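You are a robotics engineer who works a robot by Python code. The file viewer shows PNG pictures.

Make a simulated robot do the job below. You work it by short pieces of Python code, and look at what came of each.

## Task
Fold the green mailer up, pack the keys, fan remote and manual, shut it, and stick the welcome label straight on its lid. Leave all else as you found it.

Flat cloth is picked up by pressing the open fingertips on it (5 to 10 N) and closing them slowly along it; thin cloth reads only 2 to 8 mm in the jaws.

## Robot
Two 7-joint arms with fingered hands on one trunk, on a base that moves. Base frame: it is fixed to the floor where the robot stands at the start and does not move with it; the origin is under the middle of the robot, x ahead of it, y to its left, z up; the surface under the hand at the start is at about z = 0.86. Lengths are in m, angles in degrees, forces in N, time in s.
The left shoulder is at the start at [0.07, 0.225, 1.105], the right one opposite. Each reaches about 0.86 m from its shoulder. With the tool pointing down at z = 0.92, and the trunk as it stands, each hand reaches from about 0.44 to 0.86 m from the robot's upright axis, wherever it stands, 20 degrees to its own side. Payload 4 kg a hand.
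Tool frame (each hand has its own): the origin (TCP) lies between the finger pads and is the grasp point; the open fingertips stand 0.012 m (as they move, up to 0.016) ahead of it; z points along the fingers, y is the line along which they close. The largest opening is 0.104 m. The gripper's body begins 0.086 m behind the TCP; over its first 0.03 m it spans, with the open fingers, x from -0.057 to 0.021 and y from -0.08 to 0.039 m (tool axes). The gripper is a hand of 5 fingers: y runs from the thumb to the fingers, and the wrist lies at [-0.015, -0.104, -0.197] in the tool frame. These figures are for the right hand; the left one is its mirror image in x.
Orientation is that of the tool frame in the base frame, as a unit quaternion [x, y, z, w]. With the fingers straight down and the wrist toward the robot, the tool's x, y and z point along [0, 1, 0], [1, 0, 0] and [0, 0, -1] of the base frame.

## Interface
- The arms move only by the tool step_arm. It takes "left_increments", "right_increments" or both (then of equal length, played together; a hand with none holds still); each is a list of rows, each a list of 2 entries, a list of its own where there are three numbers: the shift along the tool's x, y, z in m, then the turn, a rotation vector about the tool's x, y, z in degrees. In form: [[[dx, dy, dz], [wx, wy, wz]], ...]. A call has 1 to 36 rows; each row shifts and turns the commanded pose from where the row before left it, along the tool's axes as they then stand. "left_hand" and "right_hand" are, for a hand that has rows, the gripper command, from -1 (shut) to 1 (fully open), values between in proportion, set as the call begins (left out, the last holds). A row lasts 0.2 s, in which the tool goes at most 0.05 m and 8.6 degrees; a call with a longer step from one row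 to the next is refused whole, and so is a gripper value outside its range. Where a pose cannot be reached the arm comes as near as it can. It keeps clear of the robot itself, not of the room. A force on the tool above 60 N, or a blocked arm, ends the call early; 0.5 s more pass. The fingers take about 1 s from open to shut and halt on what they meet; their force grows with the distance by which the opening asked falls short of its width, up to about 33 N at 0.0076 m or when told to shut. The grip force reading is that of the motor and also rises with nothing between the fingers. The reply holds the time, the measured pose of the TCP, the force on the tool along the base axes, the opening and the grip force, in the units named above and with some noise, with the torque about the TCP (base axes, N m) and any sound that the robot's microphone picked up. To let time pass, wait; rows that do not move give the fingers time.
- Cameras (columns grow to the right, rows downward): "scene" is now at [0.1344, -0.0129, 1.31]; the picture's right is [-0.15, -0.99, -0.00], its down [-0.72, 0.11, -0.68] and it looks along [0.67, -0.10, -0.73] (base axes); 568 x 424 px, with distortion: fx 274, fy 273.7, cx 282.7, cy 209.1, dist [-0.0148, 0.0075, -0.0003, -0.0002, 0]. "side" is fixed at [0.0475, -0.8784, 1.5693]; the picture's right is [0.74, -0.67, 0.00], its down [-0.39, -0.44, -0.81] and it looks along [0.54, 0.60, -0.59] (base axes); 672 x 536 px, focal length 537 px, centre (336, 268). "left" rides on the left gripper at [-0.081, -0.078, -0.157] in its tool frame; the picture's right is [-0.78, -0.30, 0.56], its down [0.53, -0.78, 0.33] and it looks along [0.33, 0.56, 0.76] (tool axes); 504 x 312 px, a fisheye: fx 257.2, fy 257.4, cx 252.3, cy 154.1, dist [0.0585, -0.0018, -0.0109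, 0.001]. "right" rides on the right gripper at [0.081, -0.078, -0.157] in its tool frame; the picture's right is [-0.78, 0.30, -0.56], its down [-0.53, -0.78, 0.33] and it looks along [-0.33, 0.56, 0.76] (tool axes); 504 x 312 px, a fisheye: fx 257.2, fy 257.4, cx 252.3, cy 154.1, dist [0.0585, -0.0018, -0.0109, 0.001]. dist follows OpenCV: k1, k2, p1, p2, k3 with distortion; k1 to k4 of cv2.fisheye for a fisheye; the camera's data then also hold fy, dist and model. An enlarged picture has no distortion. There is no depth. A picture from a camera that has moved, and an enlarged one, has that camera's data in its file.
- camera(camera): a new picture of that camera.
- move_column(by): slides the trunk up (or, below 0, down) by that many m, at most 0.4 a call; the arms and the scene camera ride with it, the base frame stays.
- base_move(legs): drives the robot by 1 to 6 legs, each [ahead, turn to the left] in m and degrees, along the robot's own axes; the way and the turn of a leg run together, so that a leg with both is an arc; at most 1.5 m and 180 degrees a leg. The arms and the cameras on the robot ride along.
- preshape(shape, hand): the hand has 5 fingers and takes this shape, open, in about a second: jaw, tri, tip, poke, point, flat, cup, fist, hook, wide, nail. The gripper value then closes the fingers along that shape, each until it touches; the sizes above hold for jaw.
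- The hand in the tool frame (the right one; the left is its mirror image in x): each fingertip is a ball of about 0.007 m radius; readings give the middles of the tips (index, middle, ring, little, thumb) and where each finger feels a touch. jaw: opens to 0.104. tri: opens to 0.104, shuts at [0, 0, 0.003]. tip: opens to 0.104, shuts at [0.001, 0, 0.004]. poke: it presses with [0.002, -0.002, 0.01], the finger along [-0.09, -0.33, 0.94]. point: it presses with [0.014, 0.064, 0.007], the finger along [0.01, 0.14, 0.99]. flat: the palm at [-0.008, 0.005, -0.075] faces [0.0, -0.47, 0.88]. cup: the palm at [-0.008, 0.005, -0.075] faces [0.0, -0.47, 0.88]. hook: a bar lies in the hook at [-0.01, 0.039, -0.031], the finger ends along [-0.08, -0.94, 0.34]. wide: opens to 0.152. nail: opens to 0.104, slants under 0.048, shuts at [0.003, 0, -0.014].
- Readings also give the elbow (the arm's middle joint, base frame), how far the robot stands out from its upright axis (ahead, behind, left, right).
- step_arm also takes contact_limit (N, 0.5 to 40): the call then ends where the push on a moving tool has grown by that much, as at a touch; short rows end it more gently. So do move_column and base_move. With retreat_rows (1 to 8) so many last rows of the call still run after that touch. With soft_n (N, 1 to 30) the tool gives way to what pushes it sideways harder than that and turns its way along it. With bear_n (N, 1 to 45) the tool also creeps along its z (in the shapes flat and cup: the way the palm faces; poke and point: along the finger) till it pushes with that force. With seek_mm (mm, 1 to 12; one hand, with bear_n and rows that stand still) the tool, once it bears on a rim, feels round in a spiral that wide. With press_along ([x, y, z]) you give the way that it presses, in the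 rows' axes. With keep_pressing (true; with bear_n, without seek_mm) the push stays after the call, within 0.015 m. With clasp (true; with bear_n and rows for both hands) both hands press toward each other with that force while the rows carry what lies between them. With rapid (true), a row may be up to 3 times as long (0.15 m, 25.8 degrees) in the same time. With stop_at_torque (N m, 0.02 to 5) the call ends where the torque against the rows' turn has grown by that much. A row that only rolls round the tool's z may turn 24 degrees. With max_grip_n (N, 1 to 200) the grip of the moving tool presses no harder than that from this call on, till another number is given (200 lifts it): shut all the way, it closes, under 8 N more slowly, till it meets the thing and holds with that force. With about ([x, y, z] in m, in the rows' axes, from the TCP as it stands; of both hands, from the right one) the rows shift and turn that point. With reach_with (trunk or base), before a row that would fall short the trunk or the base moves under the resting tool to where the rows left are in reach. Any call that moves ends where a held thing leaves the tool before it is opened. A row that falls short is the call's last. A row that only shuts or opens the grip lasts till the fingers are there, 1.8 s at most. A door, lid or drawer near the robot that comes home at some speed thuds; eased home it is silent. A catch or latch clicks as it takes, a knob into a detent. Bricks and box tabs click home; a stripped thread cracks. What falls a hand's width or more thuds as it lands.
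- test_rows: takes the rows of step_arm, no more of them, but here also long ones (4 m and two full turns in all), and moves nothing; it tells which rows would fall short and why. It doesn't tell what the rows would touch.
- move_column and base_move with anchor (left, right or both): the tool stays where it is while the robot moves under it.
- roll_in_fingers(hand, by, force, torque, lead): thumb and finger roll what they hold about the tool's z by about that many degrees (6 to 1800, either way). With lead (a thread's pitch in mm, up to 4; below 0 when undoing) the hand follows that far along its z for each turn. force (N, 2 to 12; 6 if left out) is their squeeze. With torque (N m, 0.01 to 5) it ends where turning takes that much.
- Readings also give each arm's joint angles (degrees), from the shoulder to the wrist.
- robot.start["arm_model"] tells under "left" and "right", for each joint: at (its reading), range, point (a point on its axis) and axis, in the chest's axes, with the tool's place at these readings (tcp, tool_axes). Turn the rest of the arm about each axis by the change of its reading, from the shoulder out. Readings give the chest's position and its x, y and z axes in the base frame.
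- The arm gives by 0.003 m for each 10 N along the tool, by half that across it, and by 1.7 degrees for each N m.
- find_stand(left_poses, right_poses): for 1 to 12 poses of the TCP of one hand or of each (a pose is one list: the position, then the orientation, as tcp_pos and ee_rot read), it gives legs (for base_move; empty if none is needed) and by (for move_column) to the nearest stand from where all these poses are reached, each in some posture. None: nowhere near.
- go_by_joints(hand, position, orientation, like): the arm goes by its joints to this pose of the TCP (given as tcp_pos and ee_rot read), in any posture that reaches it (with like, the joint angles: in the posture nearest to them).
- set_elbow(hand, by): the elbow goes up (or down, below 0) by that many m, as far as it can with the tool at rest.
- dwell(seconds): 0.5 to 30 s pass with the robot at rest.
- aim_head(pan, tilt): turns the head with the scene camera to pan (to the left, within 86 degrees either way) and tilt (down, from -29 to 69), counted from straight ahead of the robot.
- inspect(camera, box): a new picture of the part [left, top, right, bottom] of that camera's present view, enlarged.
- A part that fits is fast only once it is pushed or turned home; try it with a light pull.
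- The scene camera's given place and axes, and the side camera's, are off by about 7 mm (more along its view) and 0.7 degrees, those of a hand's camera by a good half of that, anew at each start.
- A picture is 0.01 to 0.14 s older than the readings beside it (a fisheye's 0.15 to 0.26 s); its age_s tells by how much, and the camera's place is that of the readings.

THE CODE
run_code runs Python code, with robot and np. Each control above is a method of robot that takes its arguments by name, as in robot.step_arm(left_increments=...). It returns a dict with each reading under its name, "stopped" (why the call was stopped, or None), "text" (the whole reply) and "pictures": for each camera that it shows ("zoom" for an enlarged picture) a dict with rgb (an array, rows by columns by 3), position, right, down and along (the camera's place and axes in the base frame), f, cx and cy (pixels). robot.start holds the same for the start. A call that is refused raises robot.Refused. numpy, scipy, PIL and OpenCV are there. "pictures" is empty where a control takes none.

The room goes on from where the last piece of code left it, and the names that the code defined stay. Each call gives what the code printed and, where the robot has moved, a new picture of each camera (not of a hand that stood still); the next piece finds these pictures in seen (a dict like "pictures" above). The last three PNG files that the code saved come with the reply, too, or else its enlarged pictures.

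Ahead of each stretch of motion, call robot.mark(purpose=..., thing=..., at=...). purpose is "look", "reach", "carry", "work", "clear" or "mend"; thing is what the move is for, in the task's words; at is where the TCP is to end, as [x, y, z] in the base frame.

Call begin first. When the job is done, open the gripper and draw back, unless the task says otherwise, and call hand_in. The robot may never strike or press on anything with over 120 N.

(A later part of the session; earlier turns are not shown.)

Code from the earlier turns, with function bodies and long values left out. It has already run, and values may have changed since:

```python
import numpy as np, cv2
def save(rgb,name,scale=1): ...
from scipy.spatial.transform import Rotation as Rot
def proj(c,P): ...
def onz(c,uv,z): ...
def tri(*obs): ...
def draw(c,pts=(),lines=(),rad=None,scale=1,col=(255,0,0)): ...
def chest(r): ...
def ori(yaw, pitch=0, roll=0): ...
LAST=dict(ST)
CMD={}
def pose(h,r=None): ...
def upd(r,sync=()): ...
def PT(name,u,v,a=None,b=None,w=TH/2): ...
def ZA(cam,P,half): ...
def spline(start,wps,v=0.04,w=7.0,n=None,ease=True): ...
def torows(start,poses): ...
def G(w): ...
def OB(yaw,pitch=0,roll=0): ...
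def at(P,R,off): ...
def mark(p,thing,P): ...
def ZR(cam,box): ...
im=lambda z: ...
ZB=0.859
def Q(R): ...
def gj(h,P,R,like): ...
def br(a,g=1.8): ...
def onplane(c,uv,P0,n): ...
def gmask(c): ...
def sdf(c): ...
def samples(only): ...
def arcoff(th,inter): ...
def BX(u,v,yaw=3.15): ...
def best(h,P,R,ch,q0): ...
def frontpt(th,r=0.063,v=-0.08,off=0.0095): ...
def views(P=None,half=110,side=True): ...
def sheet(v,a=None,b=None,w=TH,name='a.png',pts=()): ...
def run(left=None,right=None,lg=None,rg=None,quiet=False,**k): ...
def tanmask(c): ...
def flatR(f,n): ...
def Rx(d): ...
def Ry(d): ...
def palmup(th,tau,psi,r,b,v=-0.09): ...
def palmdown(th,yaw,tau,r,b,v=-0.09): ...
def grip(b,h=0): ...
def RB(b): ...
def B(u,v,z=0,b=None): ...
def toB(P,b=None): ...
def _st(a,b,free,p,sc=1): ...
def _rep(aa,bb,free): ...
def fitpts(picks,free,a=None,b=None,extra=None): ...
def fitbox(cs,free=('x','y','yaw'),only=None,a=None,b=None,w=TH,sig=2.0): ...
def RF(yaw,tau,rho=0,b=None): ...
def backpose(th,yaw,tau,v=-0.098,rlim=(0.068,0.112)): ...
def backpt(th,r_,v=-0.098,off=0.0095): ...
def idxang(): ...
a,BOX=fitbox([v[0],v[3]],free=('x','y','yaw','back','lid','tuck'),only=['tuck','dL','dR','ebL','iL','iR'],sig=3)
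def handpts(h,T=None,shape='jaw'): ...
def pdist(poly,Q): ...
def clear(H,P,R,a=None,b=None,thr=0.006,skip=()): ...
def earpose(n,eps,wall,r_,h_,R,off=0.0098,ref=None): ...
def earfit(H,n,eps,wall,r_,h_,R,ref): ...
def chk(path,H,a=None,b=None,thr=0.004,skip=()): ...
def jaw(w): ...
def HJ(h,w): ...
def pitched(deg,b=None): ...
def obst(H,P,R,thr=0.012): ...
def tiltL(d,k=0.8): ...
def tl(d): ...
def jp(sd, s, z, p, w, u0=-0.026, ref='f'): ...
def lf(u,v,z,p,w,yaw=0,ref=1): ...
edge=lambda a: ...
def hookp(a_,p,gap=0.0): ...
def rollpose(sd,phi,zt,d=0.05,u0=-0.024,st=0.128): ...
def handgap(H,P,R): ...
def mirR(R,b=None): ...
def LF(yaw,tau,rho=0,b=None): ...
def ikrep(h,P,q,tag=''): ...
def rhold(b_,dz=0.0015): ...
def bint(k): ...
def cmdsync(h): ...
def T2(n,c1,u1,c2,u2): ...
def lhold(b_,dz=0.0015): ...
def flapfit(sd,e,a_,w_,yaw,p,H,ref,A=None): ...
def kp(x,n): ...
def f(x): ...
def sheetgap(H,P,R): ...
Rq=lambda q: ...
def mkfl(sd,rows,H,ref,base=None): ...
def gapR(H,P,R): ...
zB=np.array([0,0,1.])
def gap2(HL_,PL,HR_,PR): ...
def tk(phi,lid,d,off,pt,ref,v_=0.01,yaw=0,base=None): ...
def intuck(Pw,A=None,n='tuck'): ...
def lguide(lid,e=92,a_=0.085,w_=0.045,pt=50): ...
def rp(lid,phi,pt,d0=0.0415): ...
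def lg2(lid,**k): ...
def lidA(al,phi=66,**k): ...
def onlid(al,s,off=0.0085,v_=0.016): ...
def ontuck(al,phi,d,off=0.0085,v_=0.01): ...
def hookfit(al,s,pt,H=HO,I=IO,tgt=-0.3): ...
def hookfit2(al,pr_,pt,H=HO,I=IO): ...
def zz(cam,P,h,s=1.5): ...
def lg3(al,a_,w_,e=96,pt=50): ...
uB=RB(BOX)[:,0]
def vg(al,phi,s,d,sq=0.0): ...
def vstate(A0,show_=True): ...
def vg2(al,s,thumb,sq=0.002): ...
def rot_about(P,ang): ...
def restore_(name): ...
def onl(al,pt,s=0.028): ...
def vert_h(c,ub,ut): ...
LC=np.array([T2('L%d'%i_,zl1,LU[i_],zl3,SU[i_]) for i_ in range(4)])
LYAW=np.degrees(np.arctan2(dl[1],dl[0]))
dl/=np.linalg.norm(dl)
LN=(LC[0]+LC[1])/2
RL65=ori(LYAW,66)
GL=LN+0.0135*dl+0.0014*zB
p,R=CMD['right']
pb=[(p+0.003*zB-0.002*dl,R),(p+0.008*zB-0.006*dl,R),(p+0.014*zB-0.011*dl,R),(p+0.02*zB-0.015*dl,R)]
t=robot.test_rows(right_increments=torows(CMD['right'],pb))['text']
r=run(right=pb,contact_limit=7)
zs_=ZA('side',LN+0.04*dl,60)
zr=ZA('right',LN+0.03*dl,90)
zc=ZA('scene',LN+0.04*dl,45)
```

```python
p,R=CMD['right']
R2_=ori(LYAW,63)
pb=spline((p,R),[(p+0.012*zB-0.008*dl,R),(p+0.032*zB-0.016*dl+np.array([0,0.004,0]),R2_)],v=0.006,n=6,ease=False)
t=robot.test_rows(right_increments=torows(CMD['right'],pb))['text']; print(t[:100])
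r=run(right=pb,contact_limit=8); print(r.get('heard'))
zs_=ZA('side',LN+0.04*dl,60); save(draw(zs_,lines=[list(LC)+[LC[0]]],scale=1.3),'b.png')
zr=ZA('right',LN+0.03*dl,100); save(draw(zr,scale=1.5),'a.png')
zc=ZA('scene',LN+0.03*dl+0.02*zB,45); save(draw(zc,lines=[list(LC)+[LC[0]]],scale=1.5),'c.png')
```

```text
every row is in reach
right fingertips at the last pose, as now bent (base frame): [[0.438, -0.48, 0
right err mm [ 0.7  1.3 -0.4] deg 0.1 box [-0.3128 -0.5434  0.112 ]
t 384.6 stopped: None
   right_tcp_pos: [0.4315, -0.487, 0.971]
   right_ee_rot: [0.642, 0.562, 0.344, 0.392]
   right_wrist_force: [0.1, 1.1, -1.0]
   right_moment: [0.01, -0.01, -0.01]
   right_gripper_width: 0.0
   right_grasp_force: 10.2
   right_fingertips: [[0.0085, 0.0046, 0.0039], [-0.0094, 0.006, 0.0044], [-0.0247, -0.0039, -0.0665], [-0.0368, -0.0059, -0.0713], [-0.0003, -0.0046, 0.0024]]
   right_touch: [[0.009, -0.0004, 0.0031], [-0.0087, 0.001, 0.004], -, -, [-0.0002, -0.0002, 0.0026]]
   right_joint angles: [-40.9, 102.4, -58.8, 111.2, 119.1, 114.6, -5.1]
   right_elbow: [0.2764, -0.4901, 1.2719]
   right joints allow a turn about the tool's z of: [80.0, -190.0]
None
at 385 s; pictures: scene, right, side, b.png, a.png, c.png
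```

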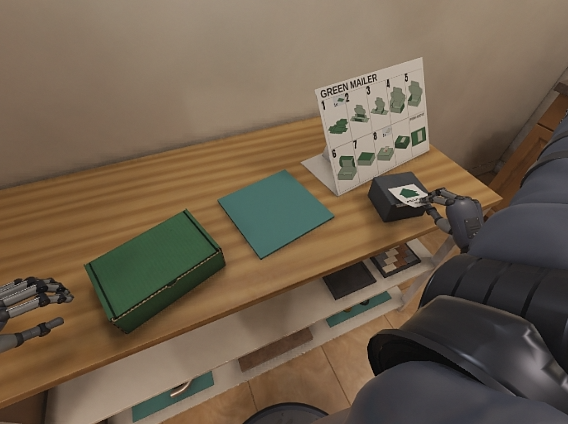

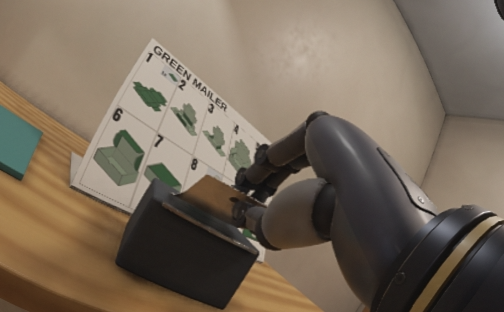

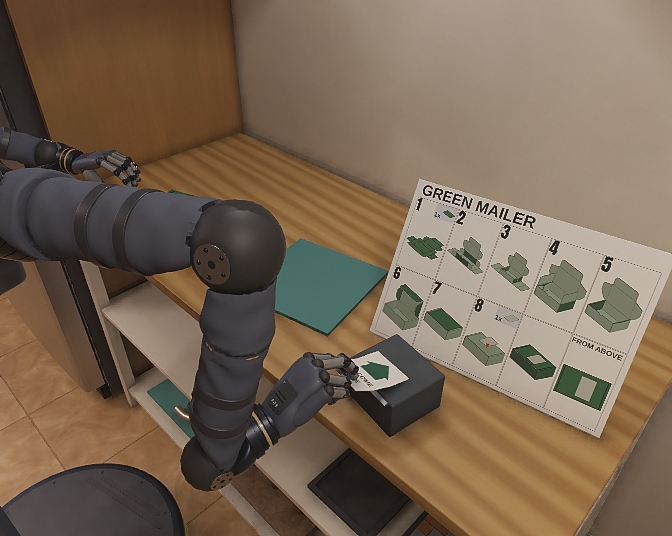

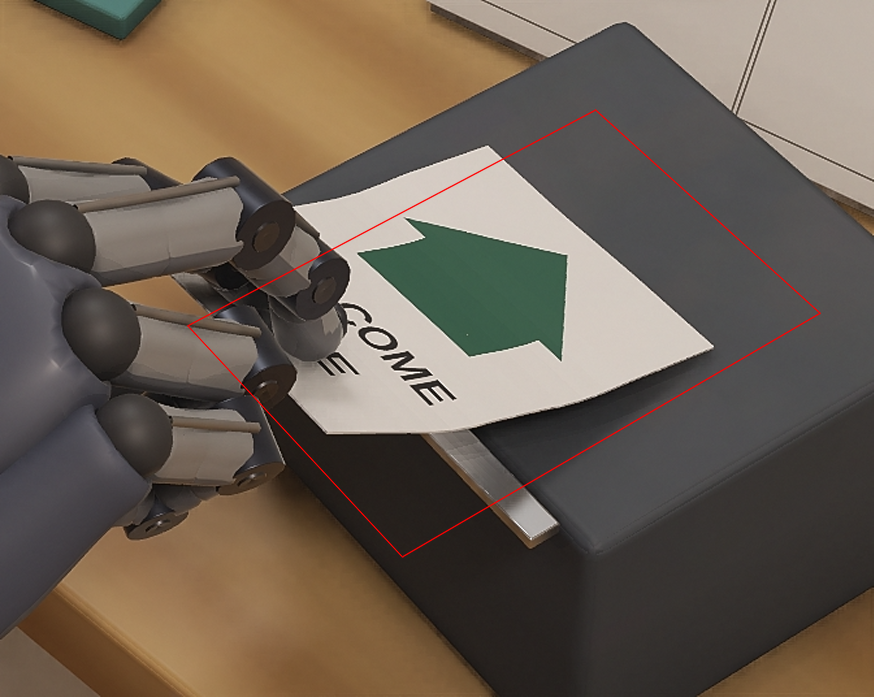

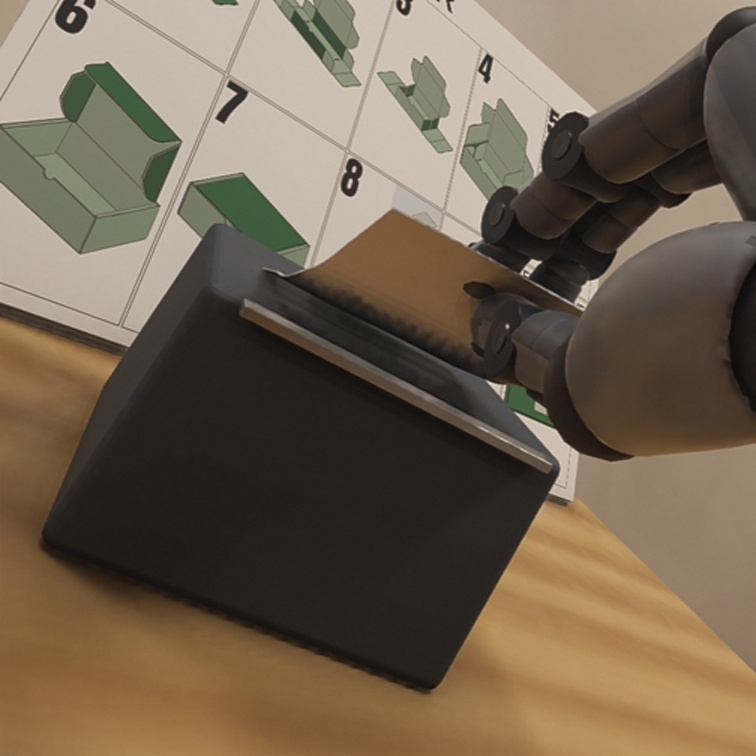

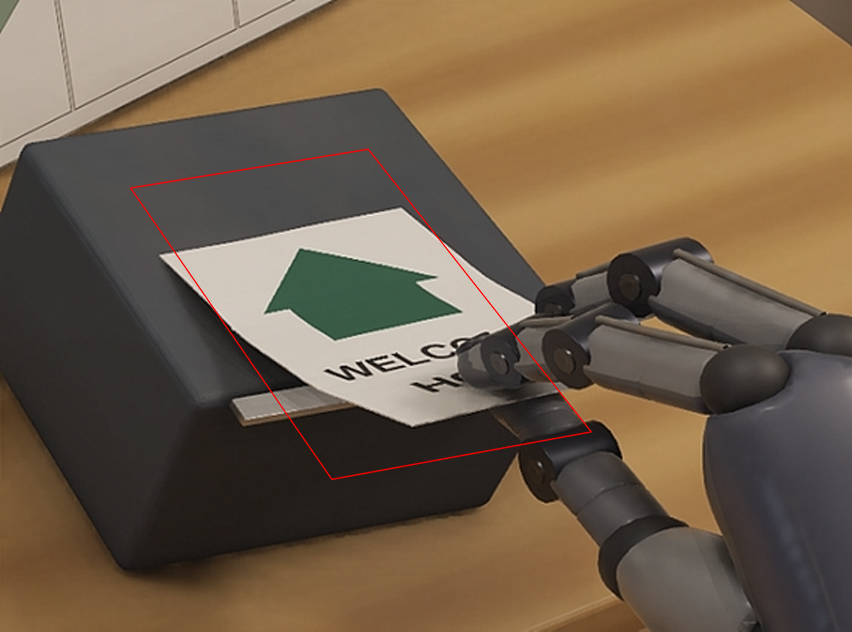

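```python
p,R=CMD['right']
tgt=(B(-0.036,-0.021,0.185),OB(0,63))
wps=[(np.array([0.44,-0.48,1.005]),ori(LYAW,61)),(np.array([0.475,-0.42,1.04]),ori(-4,58)),(np.array([0.53,-0.28,1.05]),ori(3,58)),(np.array([0.548,-0.12,1.05]),ori(11,60)),(np.array([0.52,0.03,1.047]),ori(19,62)),tgt]
pb=spline((p,R),wps,v=0.04,w=6); print(len(pb))
print(robot.test_rows(right_increments=torows((p,R),pb))['text'][:500])
q=np.array(LAST['right_joint angles']); ch=chest(LAST)
for P in wps: q=ikrep('right',P,q,' ')
HLab=(np.array([[sx*0.038,-0.02*k_/4,0.025*k_] for sx in(-1,1) for k_ in range(5)]),np.full(10,0.002),['lab']*10)
print([round(float(sheetgap(HLab,*q_)[1])) for q_ in pb])
```

```text
20
every row is in reach
right fingertips at the last pose, as now bent (base frame): [[0.5, 0.111, 1.045], [0.507, 0.094, 1.046], [0.451, 0.055, 1.069], [0.451, 0.042, 1.07], [0.498, 0.1, 1.037]]
  [ 0.44  -0.48   1.005] e 0.0 0.0 [  14  108 -102  118  110   99  -11] elb [ 0.21 -0.51  1.32] wr [ 0.22 -0.47  1.01]
  [ 0.475 -0.42   1.04 ] e 0.0 0.0 [ 25 115 -98 129 111  83 -20] elb [ 0.18 -0.5   1.35] wr [ 0.25 -0.42  1.06]
  [ 0.53 -0.28  1.05] e 0.0 0.0 [ 26 102 -80 138 122  77 -45] elb [ 0.22 -0.51  1.28] wr [ 0.31 -0.31  1.07]
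  [ 0.548 -0.12   1.05 ] e 0.0 0.0 [ 19  72 -60 138 128  73 -76] elb [ 0.27 -0.47  1.13] wr [ 0.33 -0.18  1.06]
  [0.52  0.03  1.047] e 0.0 0.0 [  17   41  -55  133  123   65 -101] elb [ 0.28 -0.36  0.99] wr [ 0.31 -0.06  1.05]
  [0.498 0.1   1.044] e 0.0 0.0 [  15   26  -56  127  118   62 -108] elb [ 0.26 -0.29  0.95] wr [0.3  0.01 1.04]
[128, 130, 122, 107, 93, 89, 71, 70, 87, 115, 148, 184, 220, 257, 295, 333, 370, 406, 436, 449]
at 385 s; pictures: scene, side
```

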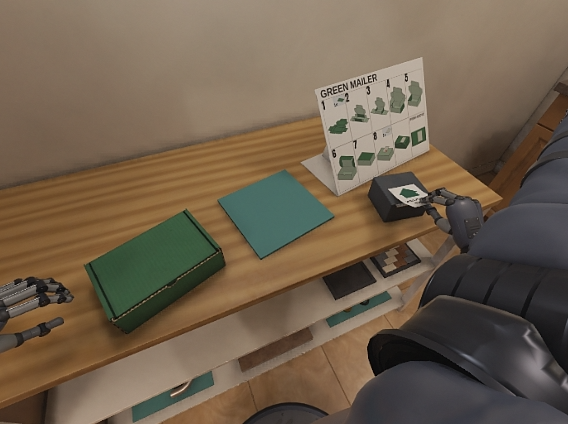

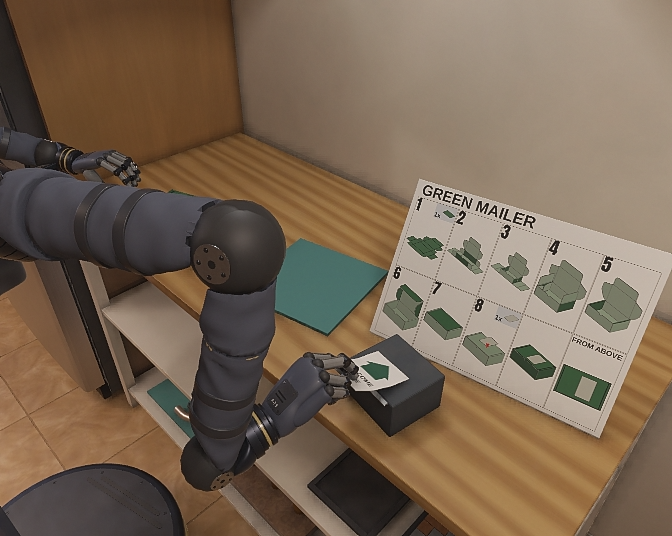

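```python
mark('carry','welcome label',B(-0.04,-0.021,0.10))
r=run(right=pb)
r=upd(robot.aim_head(pan=-2,tilt=52))
Pc_=B(0.0,-0.02,0.12)
zs_=ZA('side',Pc_,75); zc=ZA('scene',Pc_,75); zl=ZA('left',Pc_,90)
for c_,n_,s_ in ((zs_,'a.png',1.6),(zc,'b.png',1.9),(zl,'c.png',1.6)): save(draw(c_,scale=s_),n_)
```

```text
right err mm [ 1.9  0.2 -0.5] deg 0.4 box [-0.0341 -0.0215  0.1845]
t 389.1 stopped: None
   right_tcp_pos: [0.5002, 0.1007, 1.0435]
   right_ee_rot: [0.48, 0.705, 0.433, 0.291]
   right_wrist_force: [-0.5, 0.3, -0.1]
   right_moment: [0.03, 0.02, 0.0]
   right_gripper_width: 0.0
   right_grasp_force: 9.7
   right_fingertips: [[0.0087, 0.0043, 0.0029], [-0.0094, 0.006, 0.0044], [-0.0247, -0.0039, -0.0665], [-0.0368, -0.0059, -0.0713], [0.0003, -0.0055, 0.0025]]
   right_touch: [[0.0078, -0.0016, 0.0034], [-0.0094, 0.0008, 0.0028], -, -, [-0.0001, -0.001, 0.0027]]
   right_joint angles: [15.5, 26.1, -56.3, 127.1, 119.2, 61.8, -108.5]
   right_elbow: [0.2634, -0.2864, 0.9468]
   right joints allow a turn about the tool's z of: [60.0, -60.0]
at 390 s; pictures: scene, right, side, a.png, b.png, c.png
```

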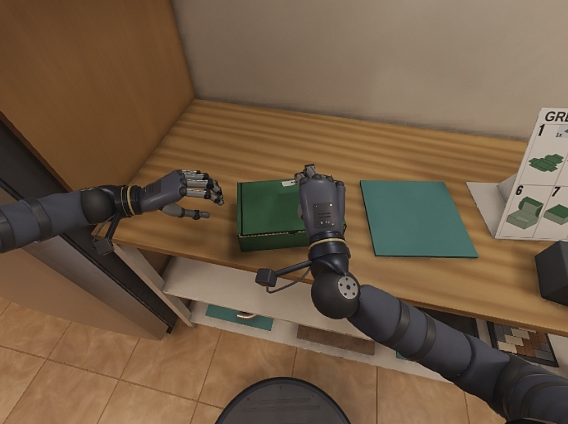

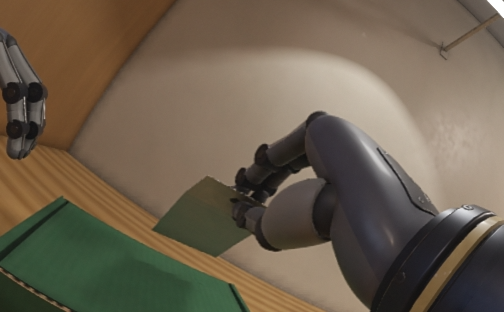

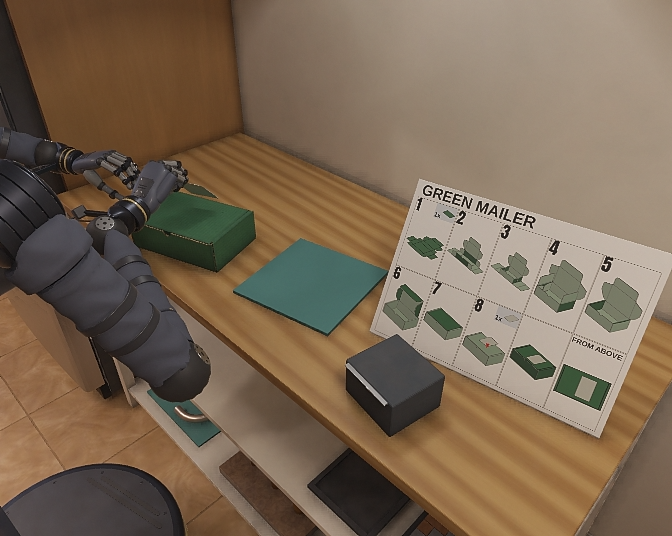

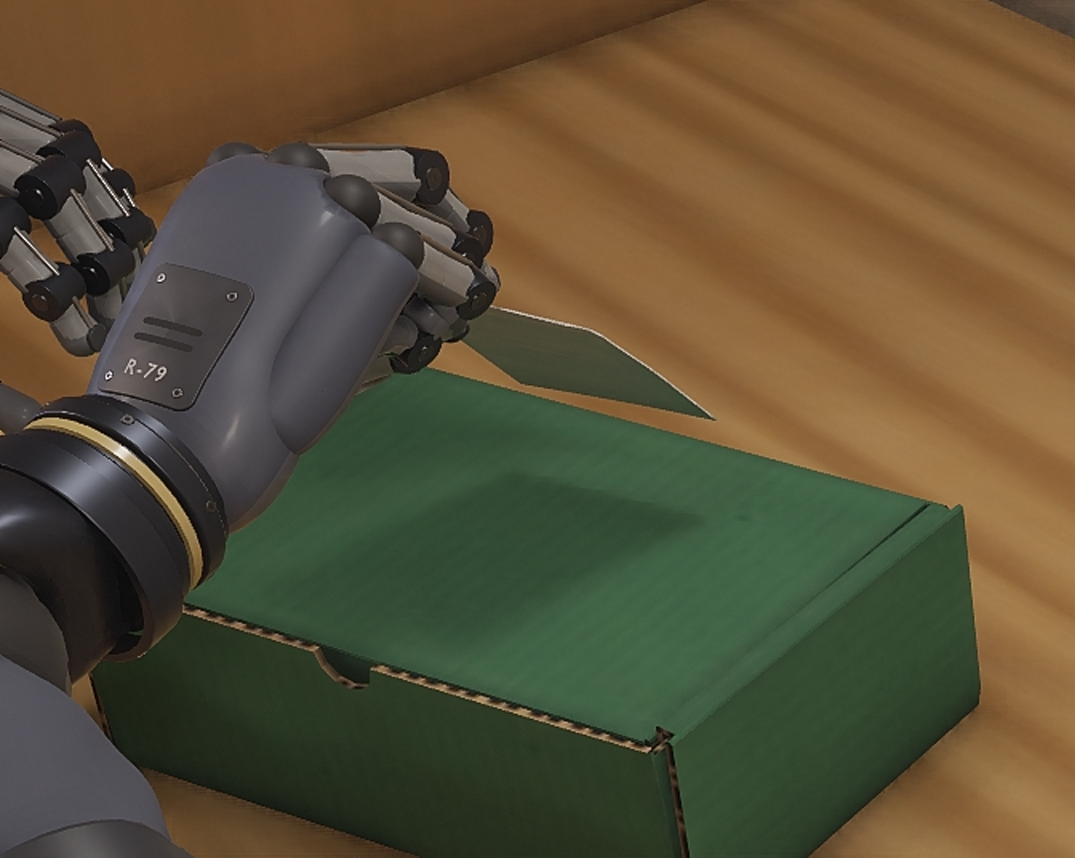

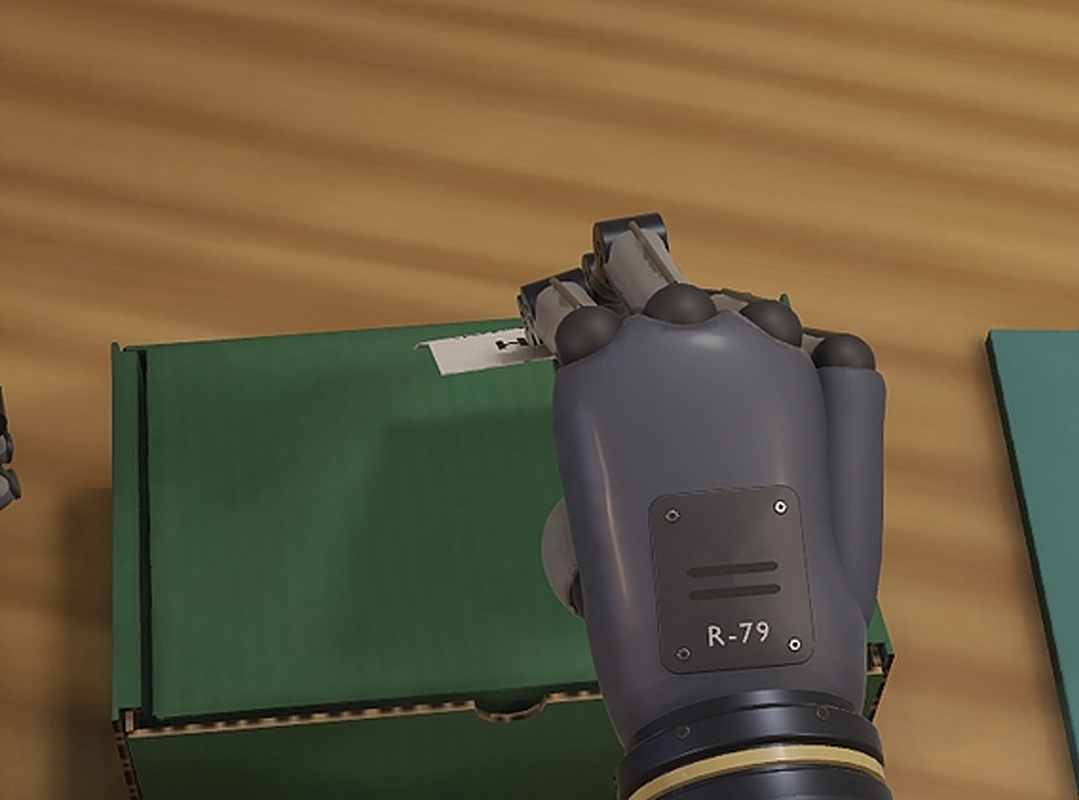

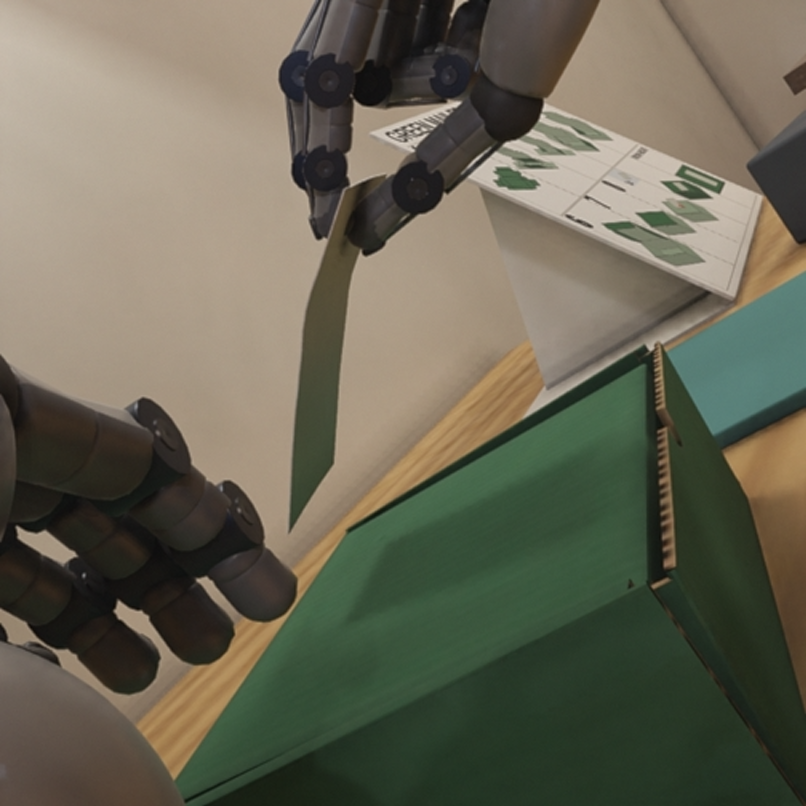

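```python
p,R=pose('right')
zr=ZA('right',p+R@np.array([0,-0.01,0.04]),62); save(draw(zr,scale=1.8),'a.png')
FR=tri((zs_,np.array((715,419))/1.6),(zl,np.array((333,463))/1.6)); FL=tri((zs_,np.array((522,383))/1.6),(zl,np.array((290,532))/1.6)); NL=tri((zc,np.array((440,376))/1.9),(zl,np.array((343,188))/1.6))
for n_,t_ in (('FR',FR),('FL',FL),('NL',NL)): print(n_,np.round(toB(t_[0]),4),t_[1],np.round(proj(zr,t_[0])[0]*1.8))
zt=ZB+0.079
for n_,c_,uv in (('RB',zs_,np.array((961,507))/1.6),('RF',zs_,np.array((671,739))/1.6),('RB',zc,np.array((785,295))/1.9),('RF',zc,np.array((893,655))/1.9),('LB',zc,np.array((113,343))/1.9),('LF',zc,np.array((113,724))/1.9)):
    print(n_,np.round(toB(onz(c_,uv,zt-0.001)),4))
def orthoB(c,u0,u1,v0,v1,z,res=0.0003):
    us=u1-(np.arange(int((u1-u0)/res))+.5)*res; vs=v1-(np.arange(int((v1-v0)/res))+.5)*res
    U_,V_=np.meshgrid(us,vs,indexing='ij'); W_=BOX['c']+np.stack([U_.ravel(),V_.ravel(),np.full(U_.size,z)],-1)@RB(BOX).T
    uv=proj(c,W_).astype(np.float32); im=cv2.remap(np.asarray(c['rgb']).astype(np.uint8),uv[:,0].reshape(U_.shape),uv[:,1].reshape(U_.shape),cv2.INTER_CUBIC)
    im=np.clip((im/255.)**0.7*255,0,255).astype(np.uint8).copy()
    for u_ in np.arange(-0.08,0.081,0.02):
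        for v_ in np.arange(-0.12,0.121,0.02): cv2.drawMarker(im,(int((v1-v_)/res),int((u1-u_)/res)),(255,255,0),cv2.MARKER_CROSS,7,1)
    return im
save(orthoB(zc,-0.1,0.1,-0.14,0.14,0.078),'b.png'); save(orthoB(zs_,-0.1,0.1,-0.14,0.14,0.078),'c.png')
```

```text
FR [ 0.0394 -0.0568  0.114 ] [0.0, 0.0] [466. 678.]
FL [0.0357 0.0177 0.1107] [0.0003, 0.0003] [ 18. 505.]
NL [-0.0463  0.0181  0.1873] [0.0003, 0.0003] [423. 111.]
RB [ 0.0781 -0.1207  0.078 ]
RF [-0.0748 -0.1185  0.078 ]
RB [ 0.079  -0.1185  0.078 ]
RF [-0.0767 -0.119   0.078 ]
LB [0.0798 0.1196 0.078 ]
LF [-0.0774  0.1197  0.078 ]
at 390 s; pictures: a.png, b.png, c.png
```

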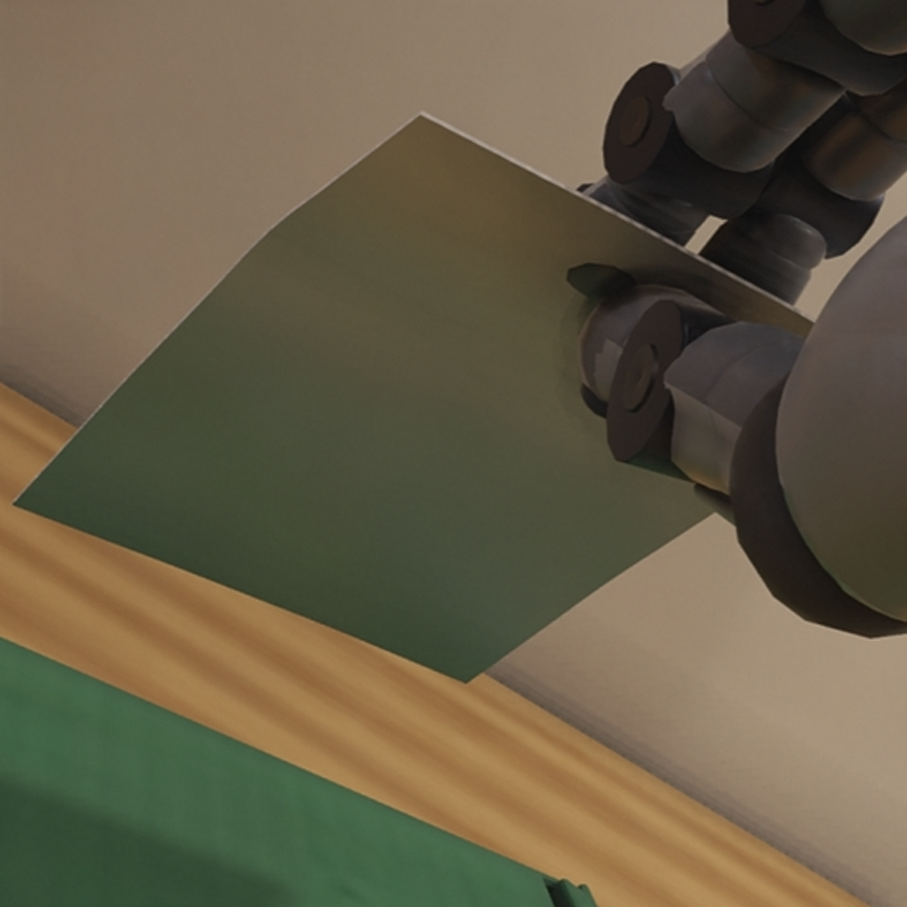

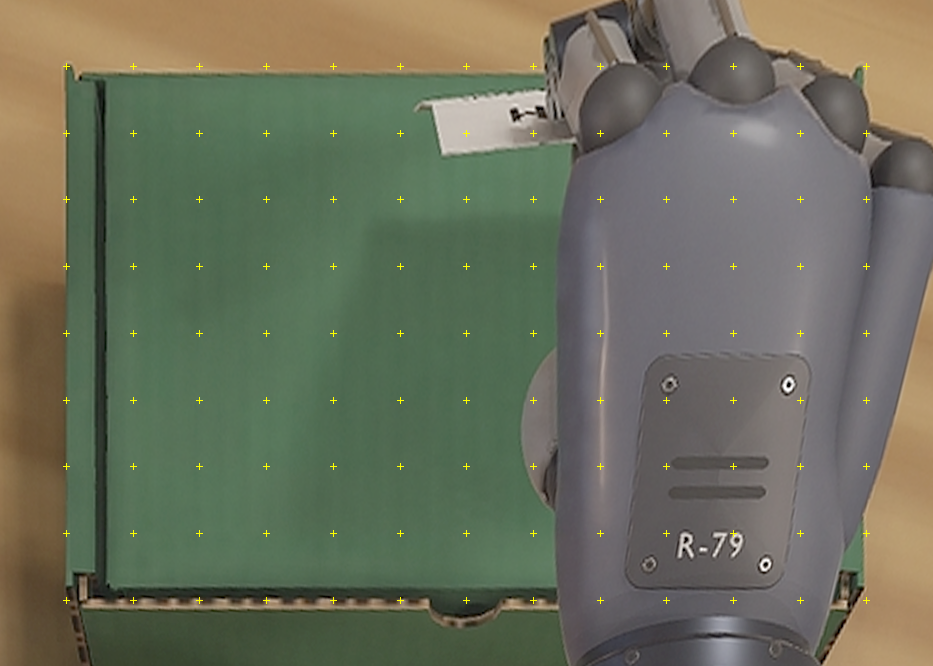

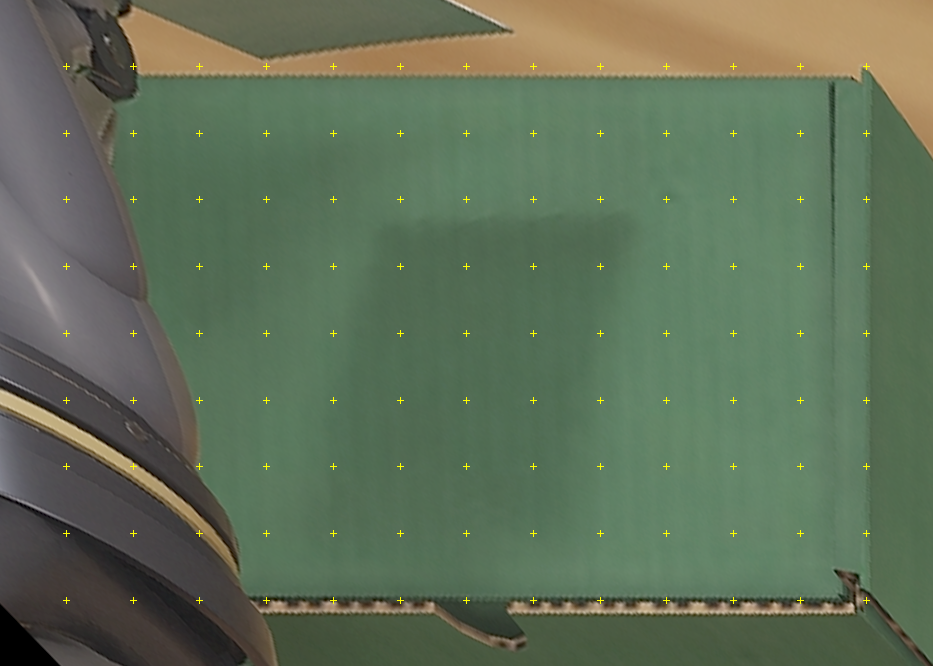

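```python
BOX['yaw']=BOX['yaw']-0.25; BOX['c']=BOX['c']+0.0006*uB; uB=RB(BOX)[:,0]; vB=RB(BOX)[:,1]
FR=tri((zs_,np.array((715,419))/1.6),(zl,np.array((333,463))/1.6),(zr,np.array((466,683))/1.8)); FL=tri((zs_,np.array((522,383))/1.6),(zl,np.array((290,532))/1.6),(zr,np.array((13,502))/1.8)); NL=tri((zc,np.array((440,376))/1.9),(zl,np.array((343,188))/1.6),(zr,np.array((421,112))/1.8))
for t_ in (FR,FL,NL): print(np.round(toB(t_[0]),4),t_[1])
ee=FL[0]-FR[0]; print('width',np.linalg.norm(ee)); ee/=np.linalg.norm(ee); print('edge',np.round(ee@RB(BOX),4),'side.edge',(FL[0]-NL[0])@ee)
ax_=np.cross(ee,vB); Qe=Rot.from_rotvec(ax_/np.linalg.norm(ax_)*np.arcsin(np.linalg.norm(ax_))).as_matrix()
pm_,Rm_=pose('right'); Fm=(FL[0]+FR[0])/2; Foff=Rm_.T@(Fm-pm_); print('far mid in tool',np.round(Foff,4))
RS=Qe@Rm_   # squared hand orientation at pitch ~63
def Rp_(pt): return Rot.from_rotvec(-vB*np.radians(pt-63)).as_matrix()@RS
def lidz(u_): return toB(PT('lid',0.153+(0.079-u_),0,w=0))[2]
print('lid z',lidz(0.057),lidz(-0.04))
P1=at(B(0.057,-0.021,lidz(0.057)+0.011),Rp_(75),Foff); print(np.round(toB(P1[0]),4))
Htri=handpts('right',np.array([[0.009,0.005,0.003],[-0.009,0.006,0.004],[-0.025,0.0,-0.03],[-0.037,0.0,-0.035],[0,-0.0055,0.0025]]),'jaw')
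for pt,h in ((75,0.055),(70,0.04),(66,0.03),(62,0.022),(58,0.018),(54,0.016),(50,0.015)):
    print(pt,h,clear(Htri,B(-0.04,-0.021,lidz(-0.04)+h),Rp_(pt),thr=0.03,skip=('tuck','dR','dL')))
pb=spline(CMD['right'],[P1],v=0.014,w=4)
r=run(right=pb)
Pc_=B(0.01,-0.02,0.10); p,R=pose('right')
zs_=ZA('side',Pc_,55); zc=ZA('scene',Pc_,55); zl=ZA('left',Pc_,75); zr=ZA('right',p+R@np.array([0,-0.01,0.04]),62)
Fp=[p+R@(Rm_.T@(x_[0]-pm_)) for x_ in (FR,FL,NL)]
save(draw(zs_,Fp,scale=1.6),'a.png'); save(draw(zl,Fp,scale=1.6),'b.png'); save(draw(zr,Fp,scale=1.8),'c.png')
```

```text
[ 0.039  -0.0568  0.1139] [0.0003, 0.0002, 0.0005]
[0.0351 0.0182 0.1107] [0.0003, 0.0004, 0.0004]
[-0.0469  0.0179  0.1873] [0.0003, 0.0003, 0.0001]
width 0.07518043597935749
edge [-0.0513  0.9978 -0.0421] side.edge -0.0007095279632714889
far mid in tool [ 0.0014 -0.0315  0.0966]
lid z 0.07896276761387455 0.07676209625731478
[-0.0281 -0.0225  0.1454]
75 0.055 {'front': ('thP', 23.1), 'lid': ('th', 22.9)}
70 0.04 {'front': ('thP', 12.2), 'lid': ('th', 10.0)}
66 0.03 {'front': ('thP', 5.5), 'lid': ('th', 1.7)}
62 0.022 {'front': ('thP', 0.2), 'lid': ('th', -4.4)}
58 0.018 {'front': ('thP', -1.5), 'lid': ('th', -6.4)}
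54 0.016 {'front': ('thP', -1.2), 'lid': ('th', -6.4)}
50 0.015 {'front': ('thP', 0.3), 'lid': ('th', -5.3)}
right err mm [ 0.1  0.1 -2. ] deg 0.2 box [-0.028  -0.0225  0.1434]
t 391.9 stopped: None
   right_tcp_pos: [0.5067, 0.1023, 1.0024]
   right_ee_rot: [0.474, 0.638, 0.507, 0.333]
   right_wrist_force: [0.1, 0.7, 0.0]
   right_moment: [0.04, 0.01, -0.01]
   right_gripper_width: 0.0
   right_grasp_force: 10.3
   right_fingertips: [[0.0087, 0.0043, 0.0029], [-0.0094, 0.006, 0.0044], [-0.0247, -0.0039, -0.0665], [-0.0368, -0.0059, -0.0713], [0.0003, -0.0055, 0.0025]]
   right_touch: [[0.0081, -0.0014, 0.0035], [-0.0084, 0.0003, 0.0033], -, -, [-0.0004, -0.0004, 0.0036]]
   right_joint angles: [12.5, 24.4, -59.5, 112.0, 92.0, 62.0, -82.3]
   right_elbow: [0.246, -0.2822, 0.9385]
   right joints allow a turn about the tool's z of: [80.0, -100.0]
at 392 s; pictures: scene, right, side, a.png, b.png, c.png
```

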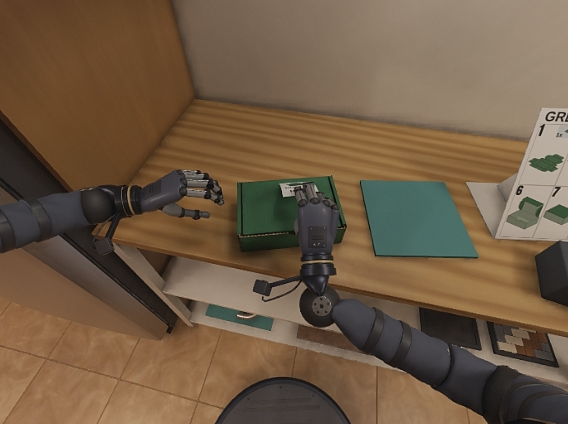

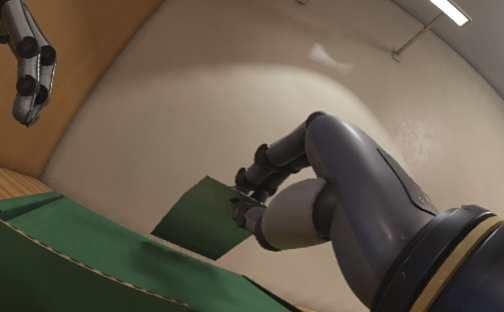

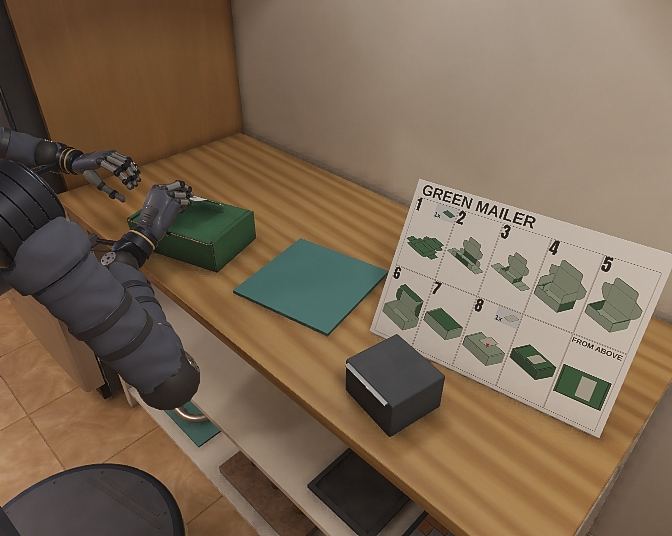

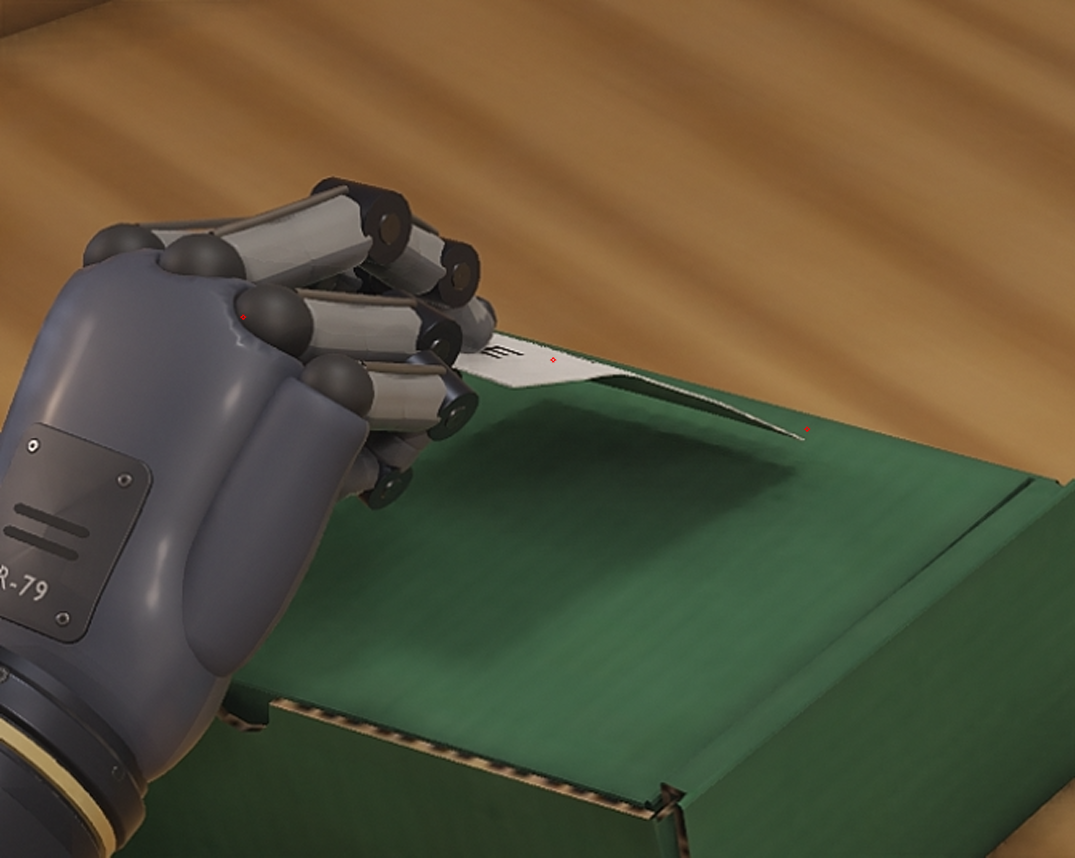

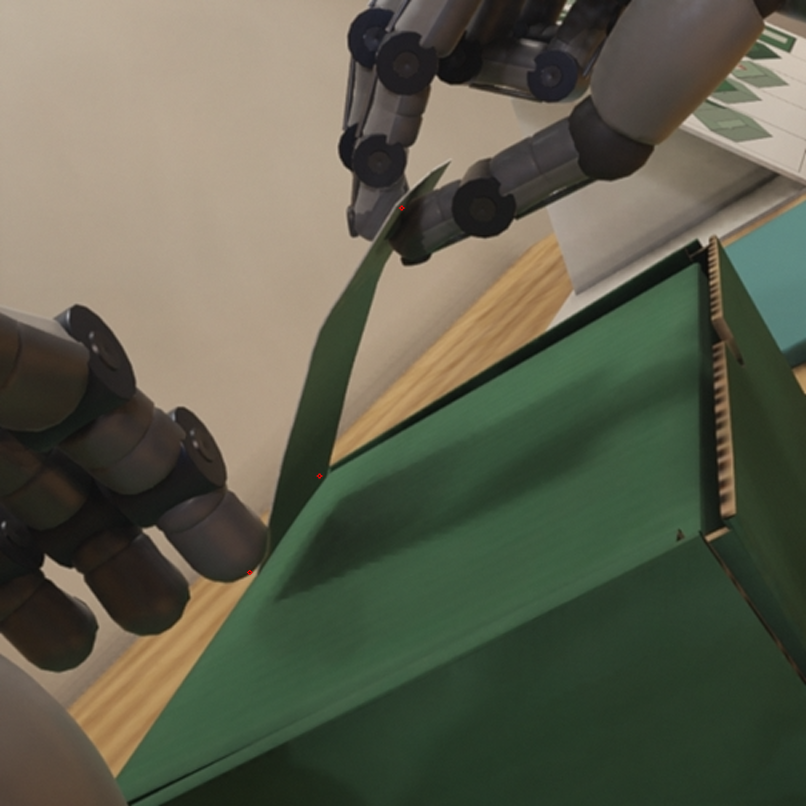

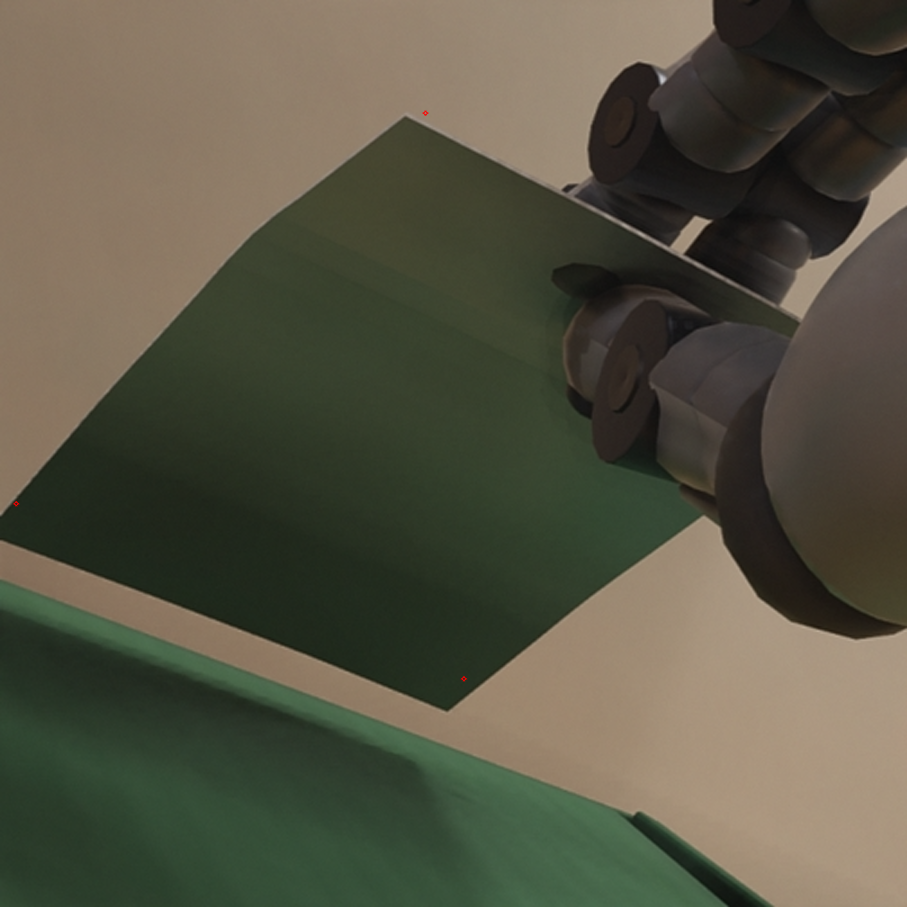

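```python
zr=ZA('right',B(0.055,-0.02,0.084),62)
save(draw(zc,scale=1.9),'a.png'); save(draw(zr,scale=1.8),'b.png'); save(orthoB(zc,-0.02,0.1,-0.1,0.06,0.084,res=0.0002),'c.png')
```

```text
at 392 s; pictures: a.png, b.png, c.png
```

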